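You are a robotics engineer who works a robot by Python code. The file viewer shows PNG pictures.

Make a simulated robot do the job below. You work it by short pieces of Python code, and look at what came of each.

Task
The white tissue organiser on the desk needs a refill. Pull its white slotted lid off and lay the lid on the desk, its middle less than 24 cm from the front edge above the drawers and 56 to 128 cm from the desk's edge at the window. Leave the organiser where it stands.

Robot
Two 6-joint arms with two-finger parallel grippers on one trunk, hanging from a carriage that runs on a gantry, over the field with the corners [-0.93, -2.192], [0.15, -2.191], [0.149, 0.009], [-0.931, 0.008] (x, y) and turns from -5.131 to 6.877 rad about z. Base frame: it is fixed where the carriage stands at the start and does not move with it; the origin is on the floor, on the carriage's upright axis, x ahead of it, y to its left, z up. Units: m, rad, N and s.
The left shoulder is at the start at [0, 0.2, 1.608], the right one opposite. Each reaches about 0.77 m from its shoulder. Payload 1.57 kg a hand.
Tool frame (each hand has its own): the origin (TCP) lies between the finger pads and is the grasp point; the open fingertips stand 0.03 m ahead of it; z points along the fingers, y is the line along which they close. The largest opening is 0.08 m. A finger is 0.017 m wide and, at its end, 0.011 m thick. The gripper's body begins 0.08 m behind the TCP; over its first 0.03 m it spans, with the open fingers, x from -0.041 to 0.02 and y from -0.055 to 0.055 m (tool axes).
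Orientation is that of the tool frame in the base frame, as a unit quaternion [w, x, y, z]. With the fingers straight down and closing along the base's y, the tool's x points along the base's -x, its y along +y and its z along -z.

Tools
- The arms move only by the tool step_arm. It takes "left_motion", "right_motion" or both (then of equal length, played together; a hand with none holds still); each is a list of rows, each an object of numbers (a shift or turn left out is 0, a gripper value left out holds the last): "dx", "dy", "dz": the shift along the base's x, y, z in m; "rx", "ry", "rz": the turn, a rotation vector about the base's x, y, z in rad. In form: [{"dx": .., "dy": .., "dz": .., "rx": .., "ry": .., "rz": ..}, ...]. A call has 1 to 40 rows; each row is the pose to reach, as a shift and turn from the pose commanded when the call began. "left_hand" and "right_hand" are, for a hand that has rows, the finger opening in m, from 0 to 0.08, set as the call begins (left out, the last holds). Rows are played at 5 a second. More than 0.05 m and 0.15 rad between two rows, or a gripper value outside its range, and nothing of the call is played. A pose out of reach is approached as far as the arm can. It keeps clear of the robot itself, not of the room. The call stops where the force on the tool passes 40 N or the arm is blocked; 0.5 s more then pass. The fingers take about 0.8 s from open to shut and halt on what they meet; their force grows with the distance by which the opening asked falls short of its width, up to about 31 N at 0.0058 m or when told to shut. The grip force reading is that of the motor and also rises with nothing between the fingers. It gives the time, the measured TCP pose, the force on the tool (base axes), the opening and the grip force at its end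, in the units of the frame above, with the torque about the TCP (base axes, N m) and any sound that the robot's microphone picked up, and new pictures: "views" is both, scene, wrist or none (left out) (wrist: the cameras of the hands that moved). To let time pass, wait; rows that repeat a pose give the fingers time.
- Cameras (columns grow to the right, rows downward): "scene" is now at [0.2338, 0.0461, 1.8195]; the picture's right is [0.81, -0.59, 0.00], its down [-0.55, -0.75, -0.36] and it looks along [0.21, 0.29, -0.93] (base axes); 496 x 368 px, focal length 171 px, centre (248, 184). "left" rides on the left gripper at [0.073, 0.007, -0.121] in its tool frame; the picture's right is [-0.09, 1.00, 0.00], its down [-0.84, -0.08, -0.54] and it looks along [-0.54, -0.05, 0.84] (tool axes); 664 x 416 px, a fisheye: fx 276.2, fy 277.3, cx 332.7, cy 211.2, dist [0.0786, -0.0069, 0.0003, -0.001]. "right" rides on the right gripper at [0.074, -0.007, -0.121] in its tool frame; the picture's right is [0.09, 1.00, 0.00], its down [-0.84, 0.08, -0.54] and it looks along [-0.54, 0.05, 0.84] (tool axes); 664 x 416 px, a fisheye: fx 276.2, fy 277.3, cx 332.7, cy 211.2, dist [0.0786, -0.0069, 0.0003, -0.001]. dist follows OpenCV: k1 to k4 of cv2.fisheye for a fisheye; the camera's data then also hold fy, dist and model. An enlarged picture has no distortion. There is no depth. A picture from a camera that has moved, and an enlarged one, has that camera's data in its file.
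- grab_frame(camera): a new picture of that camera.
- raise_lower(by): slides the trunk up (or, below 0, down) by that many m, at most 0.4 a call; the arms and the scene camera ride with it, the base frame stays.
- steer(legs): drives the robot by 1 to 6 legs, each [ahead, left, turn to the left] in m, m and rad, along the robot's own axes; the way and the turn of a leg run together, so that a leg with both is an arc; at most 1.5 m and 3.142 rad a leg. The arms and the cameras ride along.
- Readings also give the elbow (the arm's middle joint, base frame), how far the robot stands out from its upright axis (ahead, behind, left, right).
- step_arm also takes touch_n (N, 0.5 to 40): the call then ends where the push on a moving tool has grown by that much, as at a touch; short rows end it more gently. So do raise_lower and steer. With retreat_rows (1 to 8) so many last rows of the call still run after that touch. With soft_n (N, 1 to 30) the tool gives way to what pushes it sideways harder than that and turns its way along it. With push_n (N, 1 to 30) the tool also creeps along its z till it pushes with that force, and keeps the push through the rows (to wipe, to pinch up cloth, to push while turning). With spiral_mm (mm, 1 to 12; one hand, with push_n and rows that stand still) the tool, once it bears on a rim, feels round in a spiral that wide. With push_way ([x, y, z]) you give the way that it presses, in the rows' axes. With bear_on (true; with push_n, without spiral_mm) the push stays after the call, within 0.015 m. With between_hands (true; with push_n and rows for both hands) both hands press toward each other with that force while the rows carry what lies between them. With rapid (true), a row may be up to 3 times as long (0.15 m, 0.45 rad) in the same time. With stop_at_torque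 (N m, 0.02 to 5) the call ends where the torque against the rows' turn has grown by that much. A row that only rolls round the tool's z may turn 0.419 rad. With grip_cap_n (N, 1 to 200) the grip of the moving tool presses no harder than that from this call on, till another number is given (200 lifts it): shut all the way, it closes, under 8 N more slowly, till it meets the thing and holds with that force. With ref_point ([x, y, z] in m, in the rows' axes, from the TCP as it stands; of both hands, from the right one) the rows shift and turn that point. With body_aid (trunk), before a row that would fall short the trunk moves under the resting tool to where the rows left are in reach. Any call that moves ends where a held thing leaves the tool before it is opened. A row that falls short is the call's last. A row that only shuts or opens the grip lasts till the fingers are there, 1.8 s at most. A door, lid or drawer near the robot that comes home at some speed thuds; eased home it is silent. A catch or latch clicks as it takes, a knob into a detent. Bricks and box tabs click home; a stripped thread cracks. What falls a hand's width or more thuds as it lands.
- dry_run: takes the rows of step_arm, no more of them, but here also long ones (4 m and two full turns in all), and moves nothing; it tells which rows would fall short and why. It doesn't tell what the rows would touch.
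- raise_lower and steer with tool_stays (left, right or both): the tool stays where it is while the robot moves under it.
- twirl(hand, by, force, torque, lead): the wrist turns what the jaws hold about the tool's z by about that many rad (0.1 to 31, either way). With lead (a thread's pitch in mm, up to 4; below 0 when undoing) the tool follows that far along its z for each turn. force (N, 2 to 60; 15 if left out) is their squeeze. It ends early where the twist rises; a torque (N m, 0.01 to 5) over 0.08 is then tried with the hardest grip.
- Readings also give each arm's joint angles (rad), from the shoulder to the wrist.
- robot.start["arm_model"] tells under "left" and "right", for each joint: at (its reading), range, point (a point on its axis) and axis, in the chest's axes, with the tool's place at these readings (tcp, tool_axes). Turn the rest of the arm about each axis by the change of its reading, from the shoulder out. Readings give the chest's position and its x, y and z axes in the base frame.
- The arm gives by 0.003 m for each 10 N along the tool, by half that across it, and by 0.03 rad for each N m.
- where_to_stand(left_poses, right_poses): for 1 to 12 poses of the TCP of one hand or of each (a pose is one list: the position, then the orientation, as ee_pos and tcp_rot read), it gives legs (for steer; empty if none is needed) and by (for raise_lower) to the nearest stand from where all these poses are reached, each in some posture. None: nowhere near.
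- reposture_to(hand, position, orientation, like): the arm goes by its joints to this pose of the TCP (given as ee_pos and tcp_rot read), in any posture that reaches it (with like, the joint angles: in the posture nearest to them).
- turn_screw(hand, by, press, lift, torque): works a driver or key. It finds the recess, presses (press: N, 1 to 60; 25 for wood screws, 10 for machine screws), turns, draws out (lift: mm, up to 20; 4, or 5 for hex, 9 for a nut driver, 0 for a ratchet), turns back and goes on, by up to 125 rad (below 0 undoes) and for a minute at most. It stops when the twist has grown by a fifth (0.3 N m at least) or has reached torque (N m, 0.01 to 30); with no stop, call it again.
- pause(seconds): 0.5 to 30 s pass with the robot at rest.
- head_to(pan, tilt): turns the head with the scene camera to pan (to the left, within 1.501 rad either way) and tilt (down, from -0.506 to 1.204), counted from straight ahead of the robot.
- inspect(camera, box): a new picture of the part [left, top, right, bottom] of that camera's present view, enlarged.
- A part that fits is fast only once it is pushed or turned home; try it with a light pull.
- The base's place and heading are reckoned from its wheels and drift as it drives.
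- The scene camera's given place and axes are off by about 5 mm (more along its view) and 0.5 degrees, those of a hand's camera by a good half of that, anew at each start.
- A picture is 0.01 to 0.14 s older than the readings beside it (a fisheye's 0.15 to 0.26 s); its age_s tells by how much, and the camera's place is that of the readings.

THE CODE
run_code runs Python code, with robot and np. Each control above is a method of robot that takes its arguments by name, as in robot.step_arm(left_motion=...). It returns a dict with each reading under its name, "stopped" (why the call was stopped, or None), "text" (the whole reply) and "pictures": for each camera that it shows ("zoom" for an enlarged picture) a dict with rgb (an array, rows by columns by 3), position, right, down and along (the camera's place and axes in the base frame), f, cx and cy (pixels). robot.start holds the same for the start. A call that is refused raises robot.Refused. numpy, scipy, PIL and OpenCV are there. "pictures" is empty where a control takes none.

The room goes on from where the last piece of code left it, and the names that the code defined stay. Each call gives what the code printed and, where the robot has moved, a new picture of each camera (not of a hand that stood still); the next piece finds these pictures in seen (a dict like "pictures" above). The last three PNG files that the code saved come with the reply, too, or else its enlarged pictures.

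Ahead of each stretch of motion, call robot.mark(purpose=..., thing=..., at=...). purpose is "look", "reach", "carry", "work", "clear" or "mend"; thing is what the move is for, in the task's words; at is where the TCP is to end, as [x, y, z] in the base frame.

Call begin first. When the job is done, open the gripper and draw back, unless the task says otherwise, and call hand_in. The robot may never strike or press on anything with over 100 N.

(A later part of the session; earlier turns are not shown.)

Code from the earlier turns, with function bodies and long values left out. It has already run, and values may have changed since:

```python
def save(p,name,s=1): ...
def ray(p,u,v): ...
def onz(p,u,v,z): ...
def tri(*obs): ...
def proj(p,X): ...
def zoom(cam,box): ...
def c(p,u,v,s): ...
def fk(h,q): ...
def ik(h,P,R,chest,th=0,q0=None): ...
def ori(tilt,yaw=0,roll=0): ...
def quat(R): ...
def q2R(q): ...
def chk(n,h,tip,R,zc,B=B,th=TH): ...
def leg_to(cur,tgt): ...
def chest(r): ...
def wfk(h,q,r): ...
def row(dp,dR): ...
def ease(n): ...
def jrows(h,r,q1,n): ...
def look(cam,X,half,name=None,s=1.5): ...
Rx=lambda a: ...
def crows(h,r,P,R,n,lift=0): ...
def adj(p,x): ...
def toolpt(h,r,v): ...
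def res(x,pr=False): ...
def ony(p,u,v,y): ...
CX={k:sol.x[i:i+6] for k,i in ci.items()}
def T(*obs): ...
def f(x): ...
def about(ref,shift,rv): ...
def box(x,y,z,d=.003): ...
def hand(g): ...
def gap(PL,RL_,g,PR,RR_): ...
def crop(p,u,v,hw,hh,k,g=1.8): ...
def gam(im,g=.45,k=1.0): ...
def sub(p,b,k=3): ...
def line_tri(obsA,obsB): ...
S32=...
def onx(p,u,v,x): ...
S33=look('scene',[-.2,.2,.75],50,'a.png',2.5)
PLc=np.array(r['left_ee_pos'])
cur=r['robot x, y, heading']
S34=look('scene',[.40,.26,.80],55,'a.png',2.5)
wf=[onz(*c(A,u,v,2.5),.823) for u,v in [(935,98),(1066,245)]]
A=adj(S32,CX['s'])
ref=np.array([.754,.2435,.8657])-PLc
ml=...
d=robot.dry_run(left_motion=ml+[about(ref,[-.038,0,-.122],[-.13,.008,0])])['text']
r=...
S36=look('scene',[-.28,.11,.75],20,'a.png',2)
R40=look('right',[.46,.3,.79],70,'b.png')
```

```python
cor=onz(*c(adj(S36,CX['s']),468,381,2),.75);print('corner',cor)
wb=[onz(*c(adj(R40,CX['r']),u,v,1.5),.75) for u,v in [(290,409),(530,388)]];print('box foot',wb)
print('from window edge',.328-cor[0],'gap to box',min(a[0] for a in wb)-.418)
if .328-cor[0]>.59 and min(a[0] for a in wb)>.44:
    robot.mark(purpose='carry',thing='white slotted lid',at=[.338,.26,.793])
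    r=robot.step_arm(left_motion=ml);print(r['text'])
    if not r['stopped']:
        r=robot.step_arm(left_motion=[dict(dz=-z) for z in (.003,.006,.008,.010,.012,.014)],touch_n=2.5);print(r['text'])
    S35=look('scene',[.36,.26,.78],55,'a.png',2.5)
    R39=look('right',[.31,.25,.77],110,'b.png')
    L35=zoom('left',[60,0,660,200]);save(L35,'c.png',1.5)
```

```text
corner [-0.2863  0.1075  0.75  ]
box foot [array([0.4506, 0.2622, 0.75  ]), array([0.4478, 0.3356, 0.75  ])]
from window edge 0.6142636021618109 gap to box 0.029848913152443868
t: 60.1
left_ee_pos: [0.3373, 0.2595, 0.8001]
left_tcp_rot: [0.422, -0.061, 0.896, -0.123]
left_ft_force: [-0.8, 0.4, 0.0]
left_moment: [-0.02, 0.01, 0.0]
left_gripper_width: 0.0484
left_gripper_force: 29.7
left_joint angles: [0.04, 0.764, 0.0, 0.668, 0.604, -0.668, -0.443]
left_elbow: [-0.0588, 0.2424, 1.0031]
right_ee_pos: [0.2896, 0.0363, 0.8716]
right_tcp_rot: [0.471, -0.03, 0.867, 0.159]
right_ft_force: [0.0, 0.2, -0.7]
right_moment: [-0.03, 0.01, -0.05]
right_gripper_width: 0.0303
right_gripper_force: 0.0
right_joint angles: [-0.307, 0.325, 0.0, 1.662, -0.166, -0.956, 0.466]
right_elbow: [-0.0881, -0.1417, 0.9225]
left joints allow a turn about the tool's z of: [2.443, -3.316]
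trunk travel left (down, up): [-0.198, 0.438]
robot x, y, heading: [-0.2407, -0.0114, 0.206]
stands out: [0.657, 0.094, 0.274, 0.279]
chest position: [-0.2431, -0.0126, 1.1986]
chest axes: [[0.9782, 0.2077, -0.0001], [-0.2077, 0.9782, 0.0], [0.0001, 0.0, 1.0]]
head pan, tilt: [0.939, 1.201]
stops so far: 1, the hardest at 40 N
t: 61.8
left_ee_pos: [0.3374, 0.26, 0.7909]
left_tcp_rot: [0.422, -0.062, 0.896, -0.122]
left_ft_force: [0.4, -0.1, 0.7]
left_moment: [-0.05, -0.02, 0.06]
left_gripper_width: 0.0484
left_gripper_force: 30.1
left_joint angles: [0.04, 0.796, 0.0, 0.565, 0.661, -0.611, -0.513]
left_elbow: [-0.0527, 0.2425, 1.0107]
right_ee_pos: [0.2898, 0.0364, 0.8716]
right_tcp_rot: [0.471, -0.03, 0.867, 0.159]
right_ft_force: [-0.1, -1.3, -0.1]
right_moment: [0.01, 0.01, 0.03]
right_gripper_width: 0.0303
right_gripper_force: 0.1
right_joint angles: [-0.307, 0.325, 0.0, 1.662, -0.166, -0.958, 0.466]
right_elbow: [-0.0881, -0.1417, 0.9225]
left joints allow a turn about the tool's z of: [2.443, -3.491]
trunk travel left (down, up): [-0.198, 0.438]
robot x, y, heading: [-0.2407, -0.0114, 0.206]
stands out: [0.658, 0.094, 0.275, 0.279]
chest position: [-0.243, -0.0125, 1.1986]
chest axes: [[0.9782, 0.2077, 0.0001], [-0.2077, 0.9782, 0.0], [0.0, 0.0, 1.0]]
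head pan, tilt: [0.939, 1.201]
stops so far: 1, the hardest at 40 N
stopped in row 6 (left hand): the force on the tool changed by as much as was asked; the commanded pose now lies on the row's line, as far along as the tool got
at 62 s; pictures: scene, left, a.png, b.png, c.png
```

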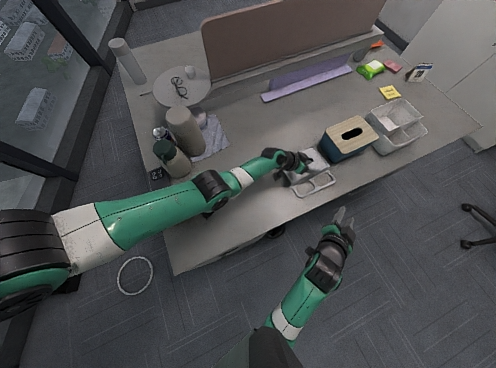

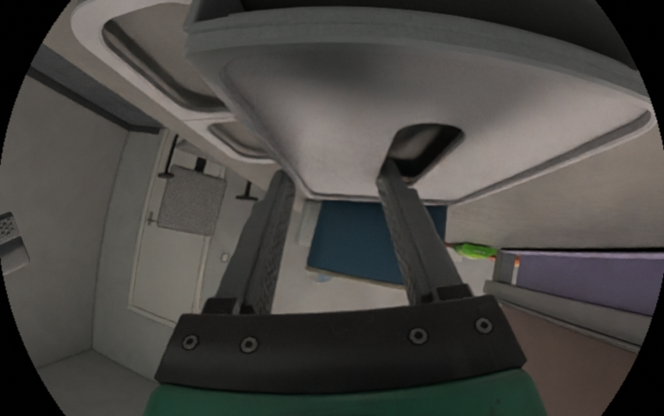

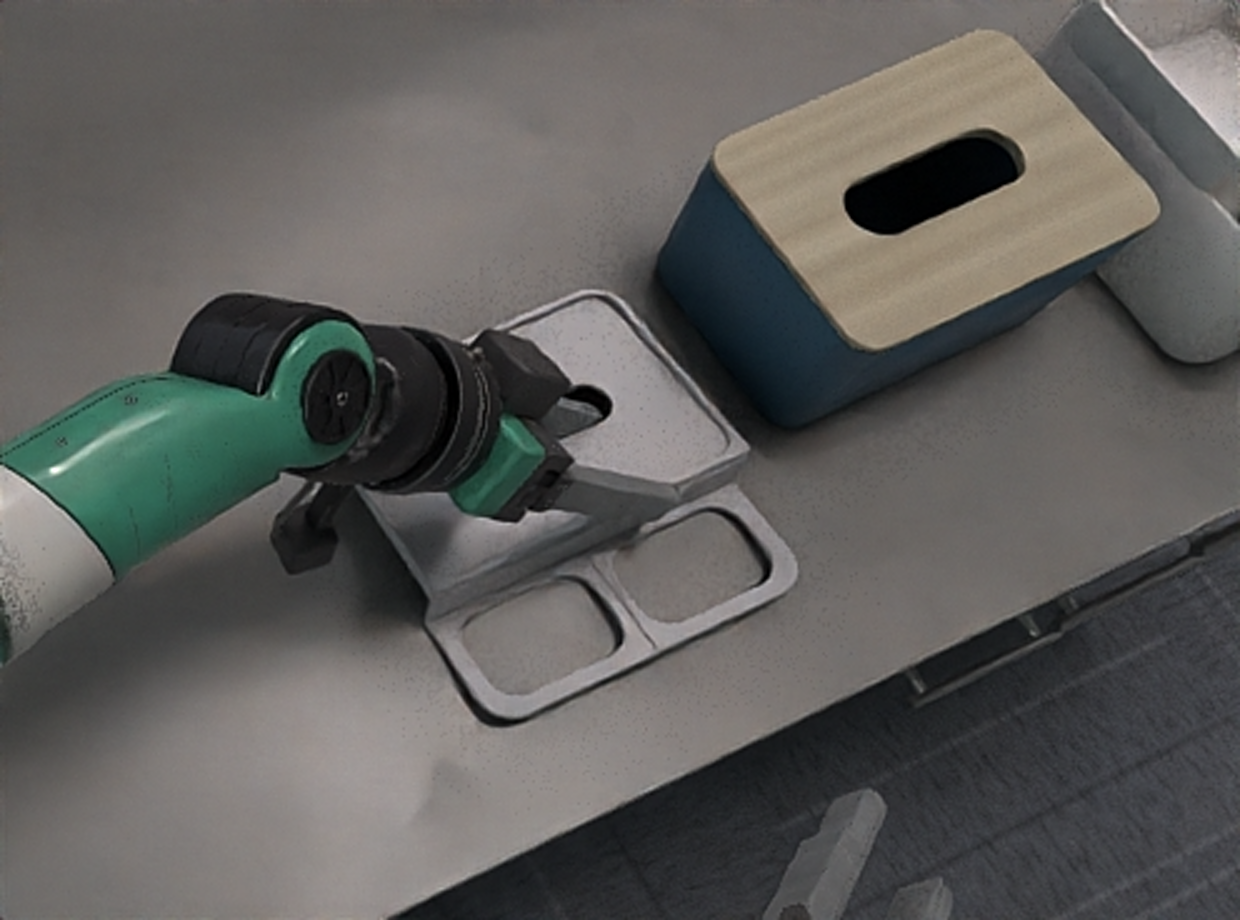

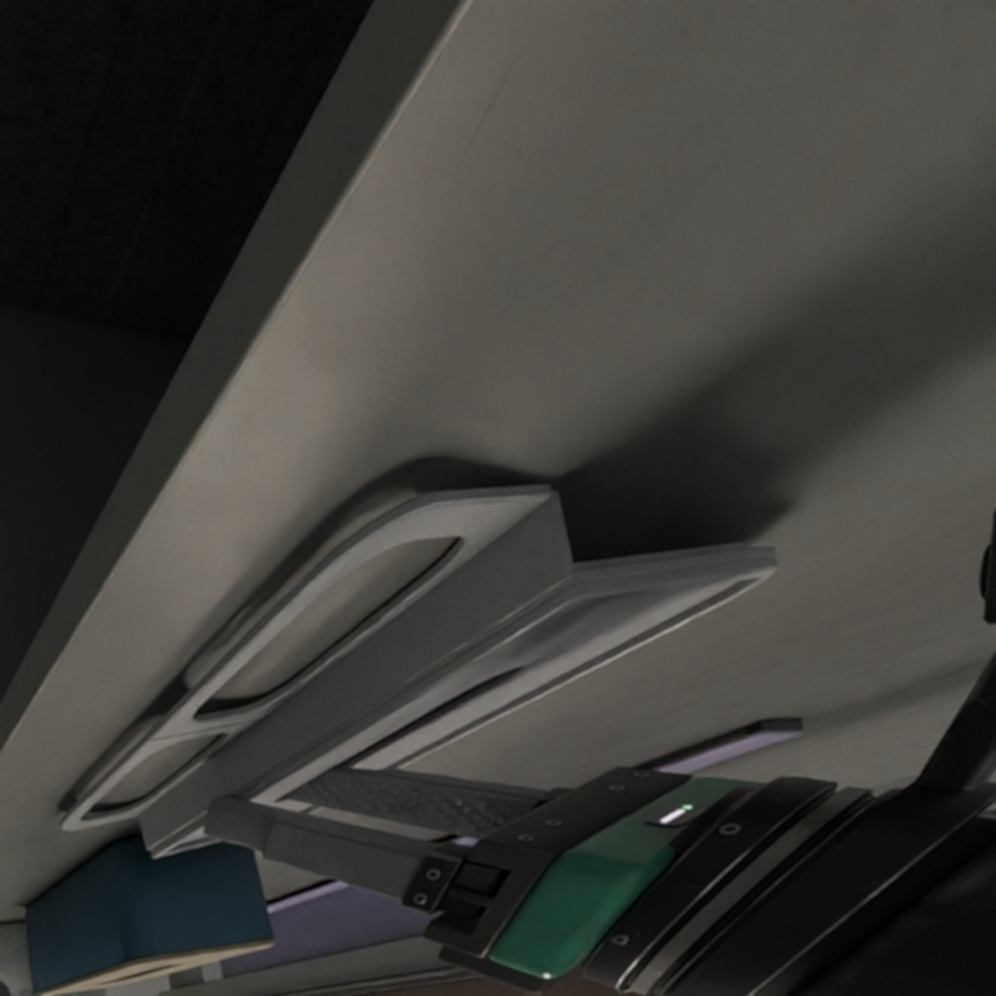

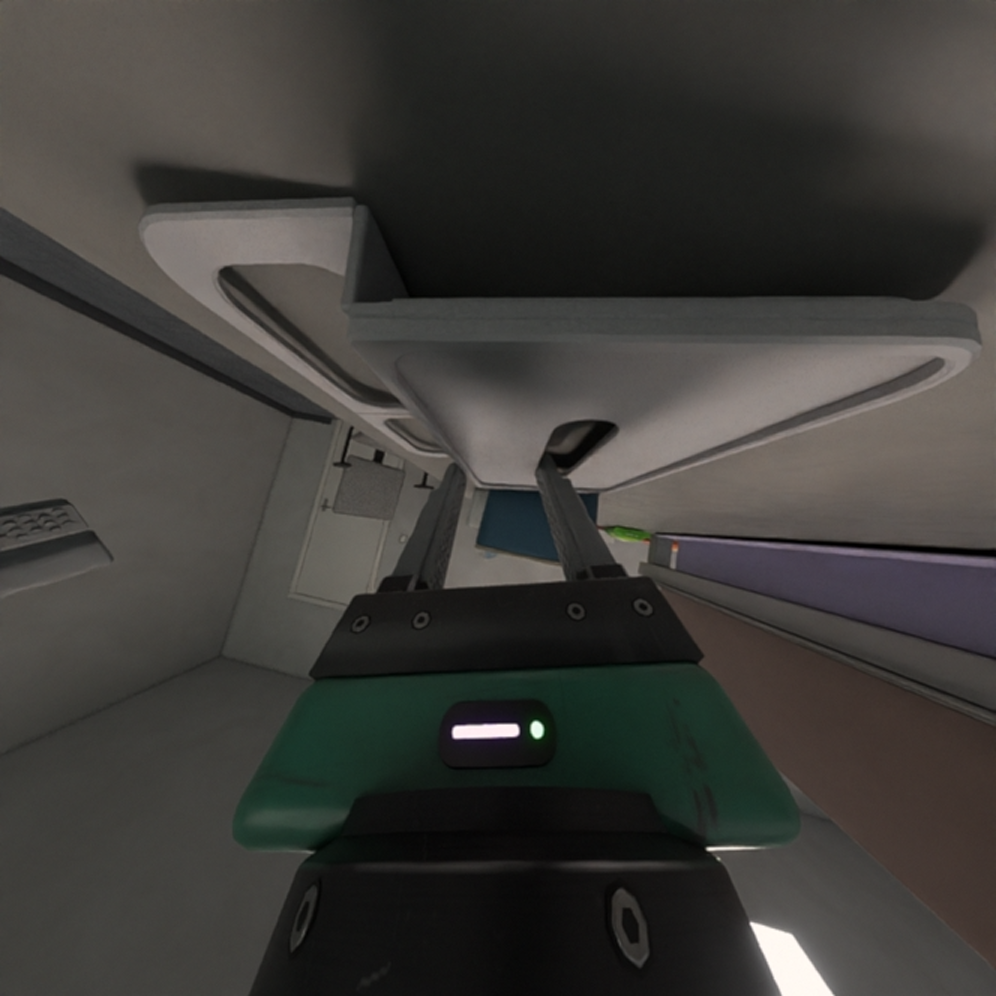

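```python
ml=[row([a,b,z],Rx(.15*k)) for a,b,z,k in [(0,0,0,0),(0,0,0,0),(0,0,.001,0),(-.001,.002,.008,0),(-.003,.005,.022,.1),(-.004,.008,.038,.5),(-.005,.009,.05,.85),(-.005,.009,.055,1)]]
d=robot.dry_run(left_motion=ml)['text'];print(d)
if 'every row' in d:
    robot.mark(purpose='clear',thing='white slotted lid',at=[.332,.269,.996])
    r=robot.step_arm(left_motion=ml,left_hand=.060);print(r['stopped'],r['left_ee_pos'],r['left_ft_force'],r['left_gripper_width'])
    R41=look('right',[.33,.25,.79],110,'b.png')
    if not r['stopped']:
        r=robot.raise_lower(by=.15);print(r['text'])
    S37=look('scene',[.52,.26,.78],70,'a.png',2.5)
    S38=look('scene',[.33,.24,.76],32,'c.png',2.5)
```

```text
every row is in reach
None [0.3323, 0.2686, 0.8464] [-0.2, 0.4, -0.2] 0.0604
t: 66.5
left_ee_pos: [0.3328, 0.268, 0.9946]
left_tcp_rot: [0.425, -0.029, 0.903, -0.056]
left_ft_force: [0.0, -0.5, 0.9]
left_moment: [0.0, -0.04, -0.01]
left_gripper_width: 0.0604
left_gripper_force: 0.0
left_joint angles: [0.019, 0.686, 0.0, 1.033, 0.326, -0.885, -0.258]
left_elbow: [-0.0736, 0.2317, 1.1358]
right_ee_pos: [0.2905, 0.0363, 1.0224]
right_tcp_rot: [0.471, -0.03, 0.867, 0.159]
right_ft_force: [0.3, 0.4, -0.5]
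right_moment: [0.01, -0.01, 0.04]
right_gripper_width: 0.0303
right_gripper_force: 0.1
right_joint angles: [-0.307, 0.323, 0.0, 1.66, -0.166, -0.956, 0.468]
right_elbow: [-0.0894, -0.1449, 1.0725]
trunk travel left (down, up): [-0.348, 0.288]
robot x, y, heading: [-0.2407, -0.0114, 0.206]
stands out: [0.657, 0.094, 0.264, 0.279]
chest position: [-0.2431, -0.0113, 1.3493]
chest axes: [[0.9782, 0.2077, 0.0], [-0.2077, 0.9782, 0.0], [0.0, 0.0, 1.0]]
head pan, tilt: [0.939, 1.199]
stops so far: 1, the hardest at 40 N
at 67 s; pictures: scene, right, left, b.png, a.png, c.png
```

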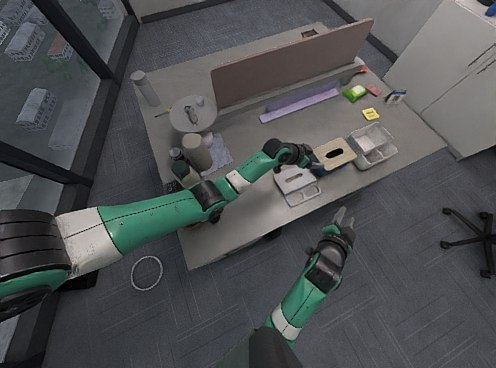

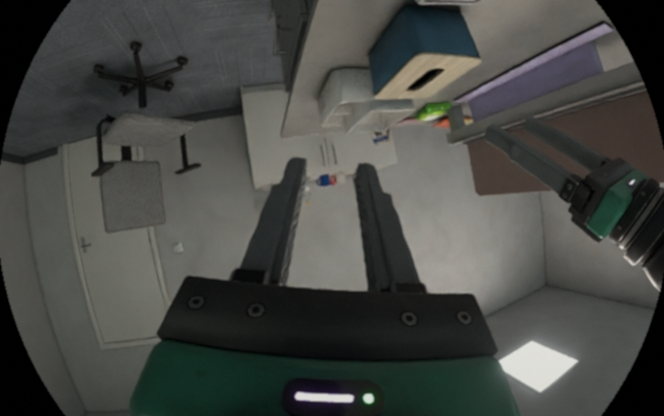

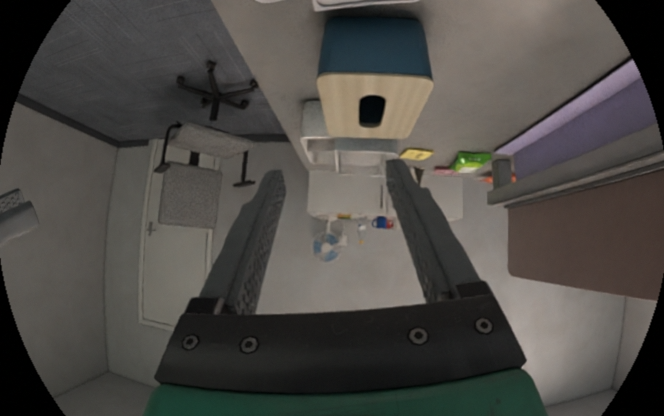

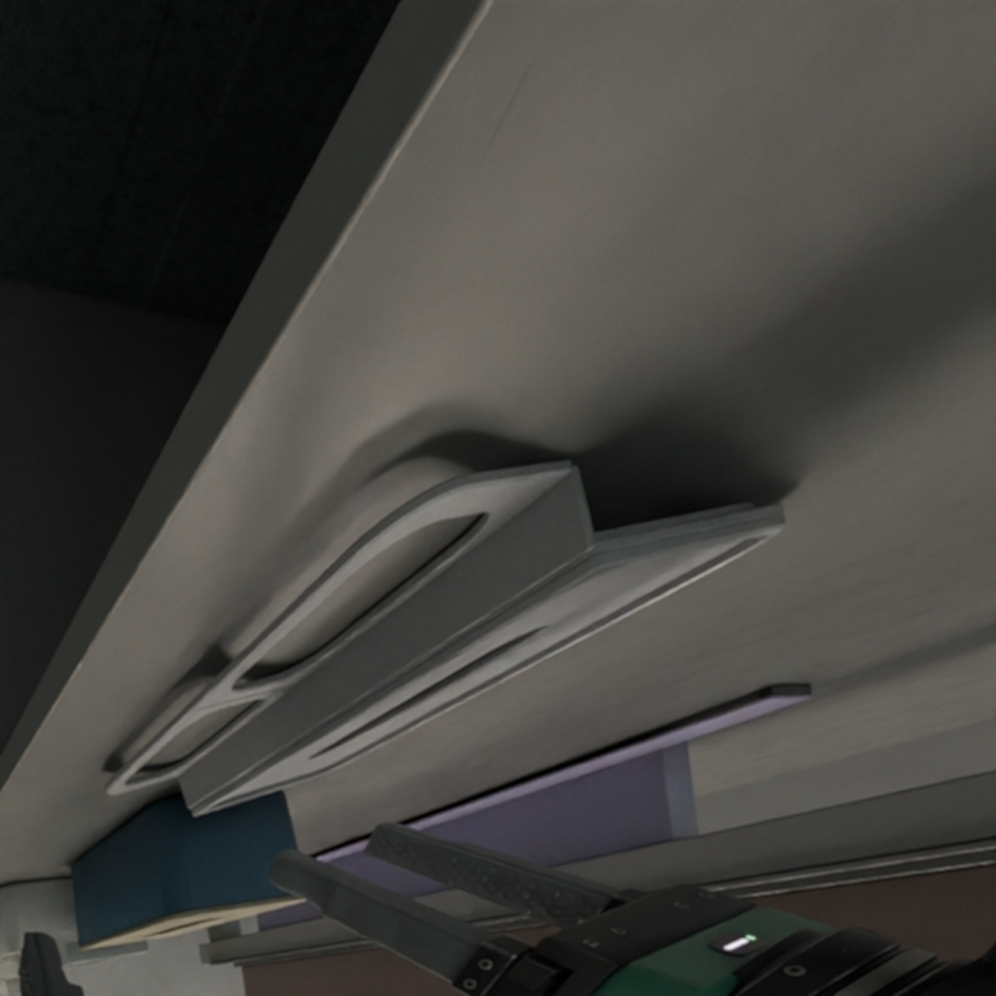

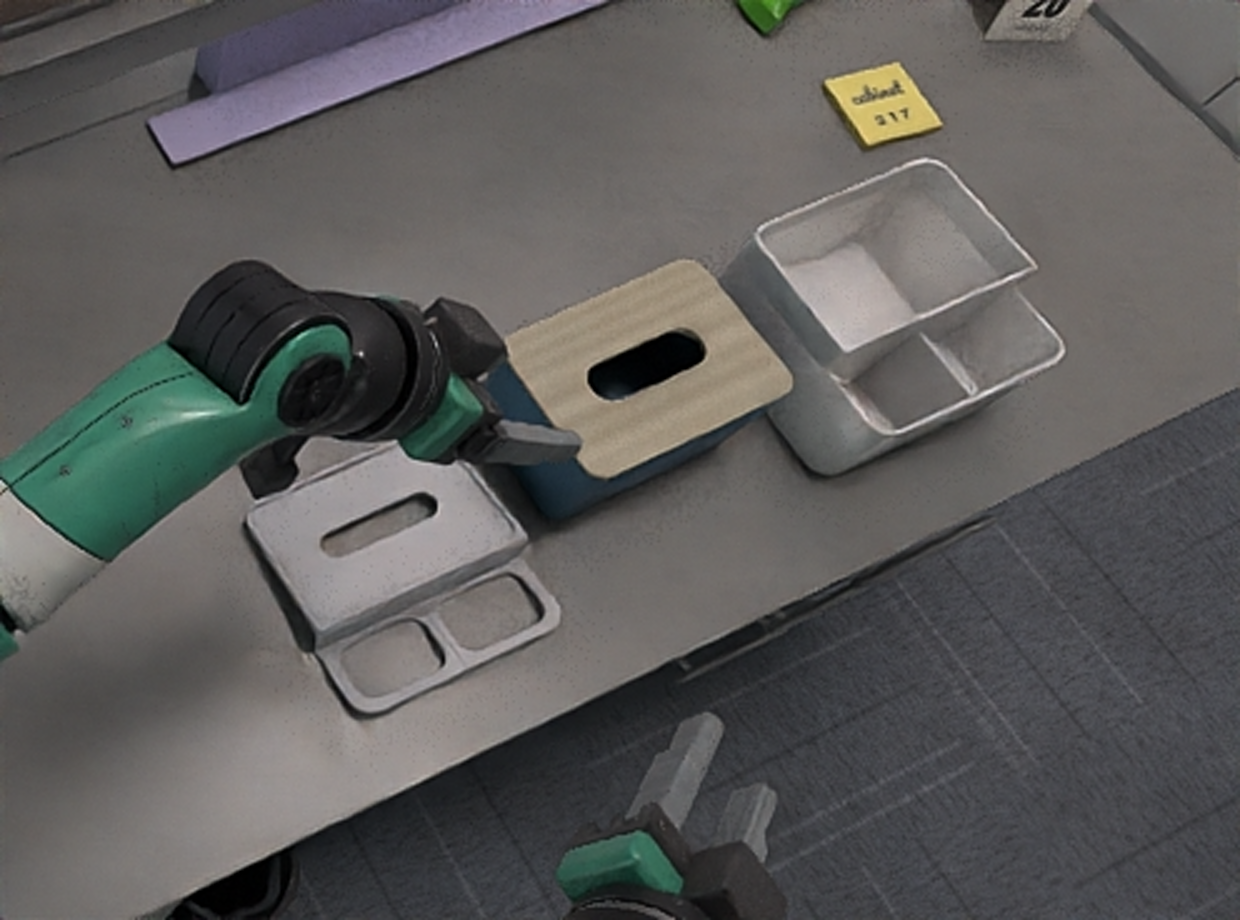

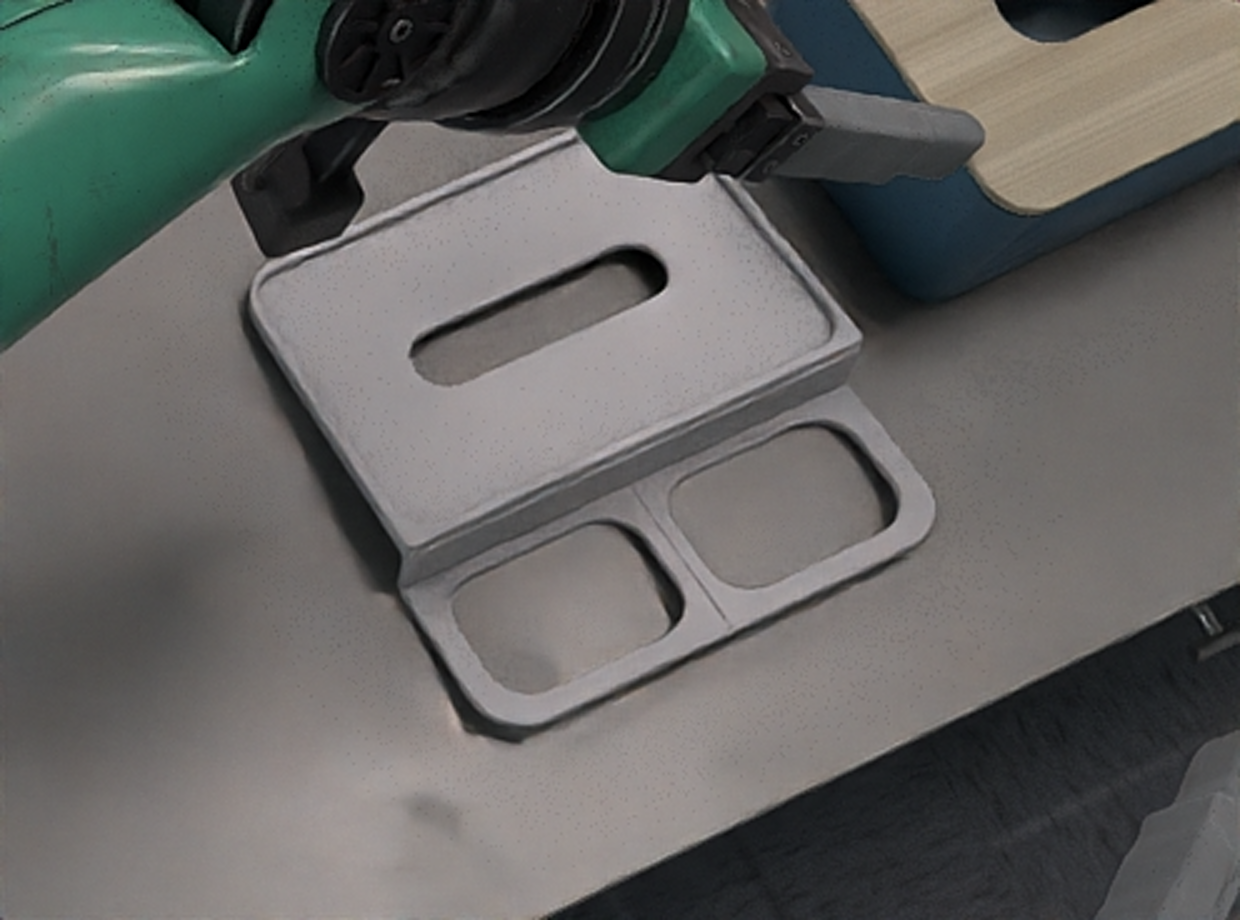

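```python
A=adj(S38,CX['s'])
fr=onz(*c(A,730,633,2.5),.765);bk=onz(*c(A,440,185,2.5),.762);mid=(fr+bk)/2
edge=[onz(*c(A,u,v,2.5),.75) for u,v in [(545,917),(1238,585)]]
print('lid middle',mid,'from front',mid[1]-np.mean([e[1] for e in edge]),'from window edge',mid[0]-cor[0])
A=adj(S37,CX['s'])
a,b=[onz(*c(A,u,v,2.5),.853) for u,v in [(846,353),(1037,267)]]
print('organiser corners',a,b,'(were about [0.664,0.243],[0.843,0.243]) turn deg',np.degrees(np.arctan2(b[1]-a[1],b[0]-a[0])))
```

```text
lid middle [0.3247 0.2585 0.7635] from front 0.14902139127447434 from window edge 0.6109372418705349
organiser corners [0.6645 0.2474 0.853 ] [0.8416 0.2485 0.853 ] (were about [0.664,0.243],[0.843,0.243]) turn deg 0.38268560641895694
at 67 s; pictures: none, as the robot has not moved
```

Request:
hand_in()

```text
Handed in.
```

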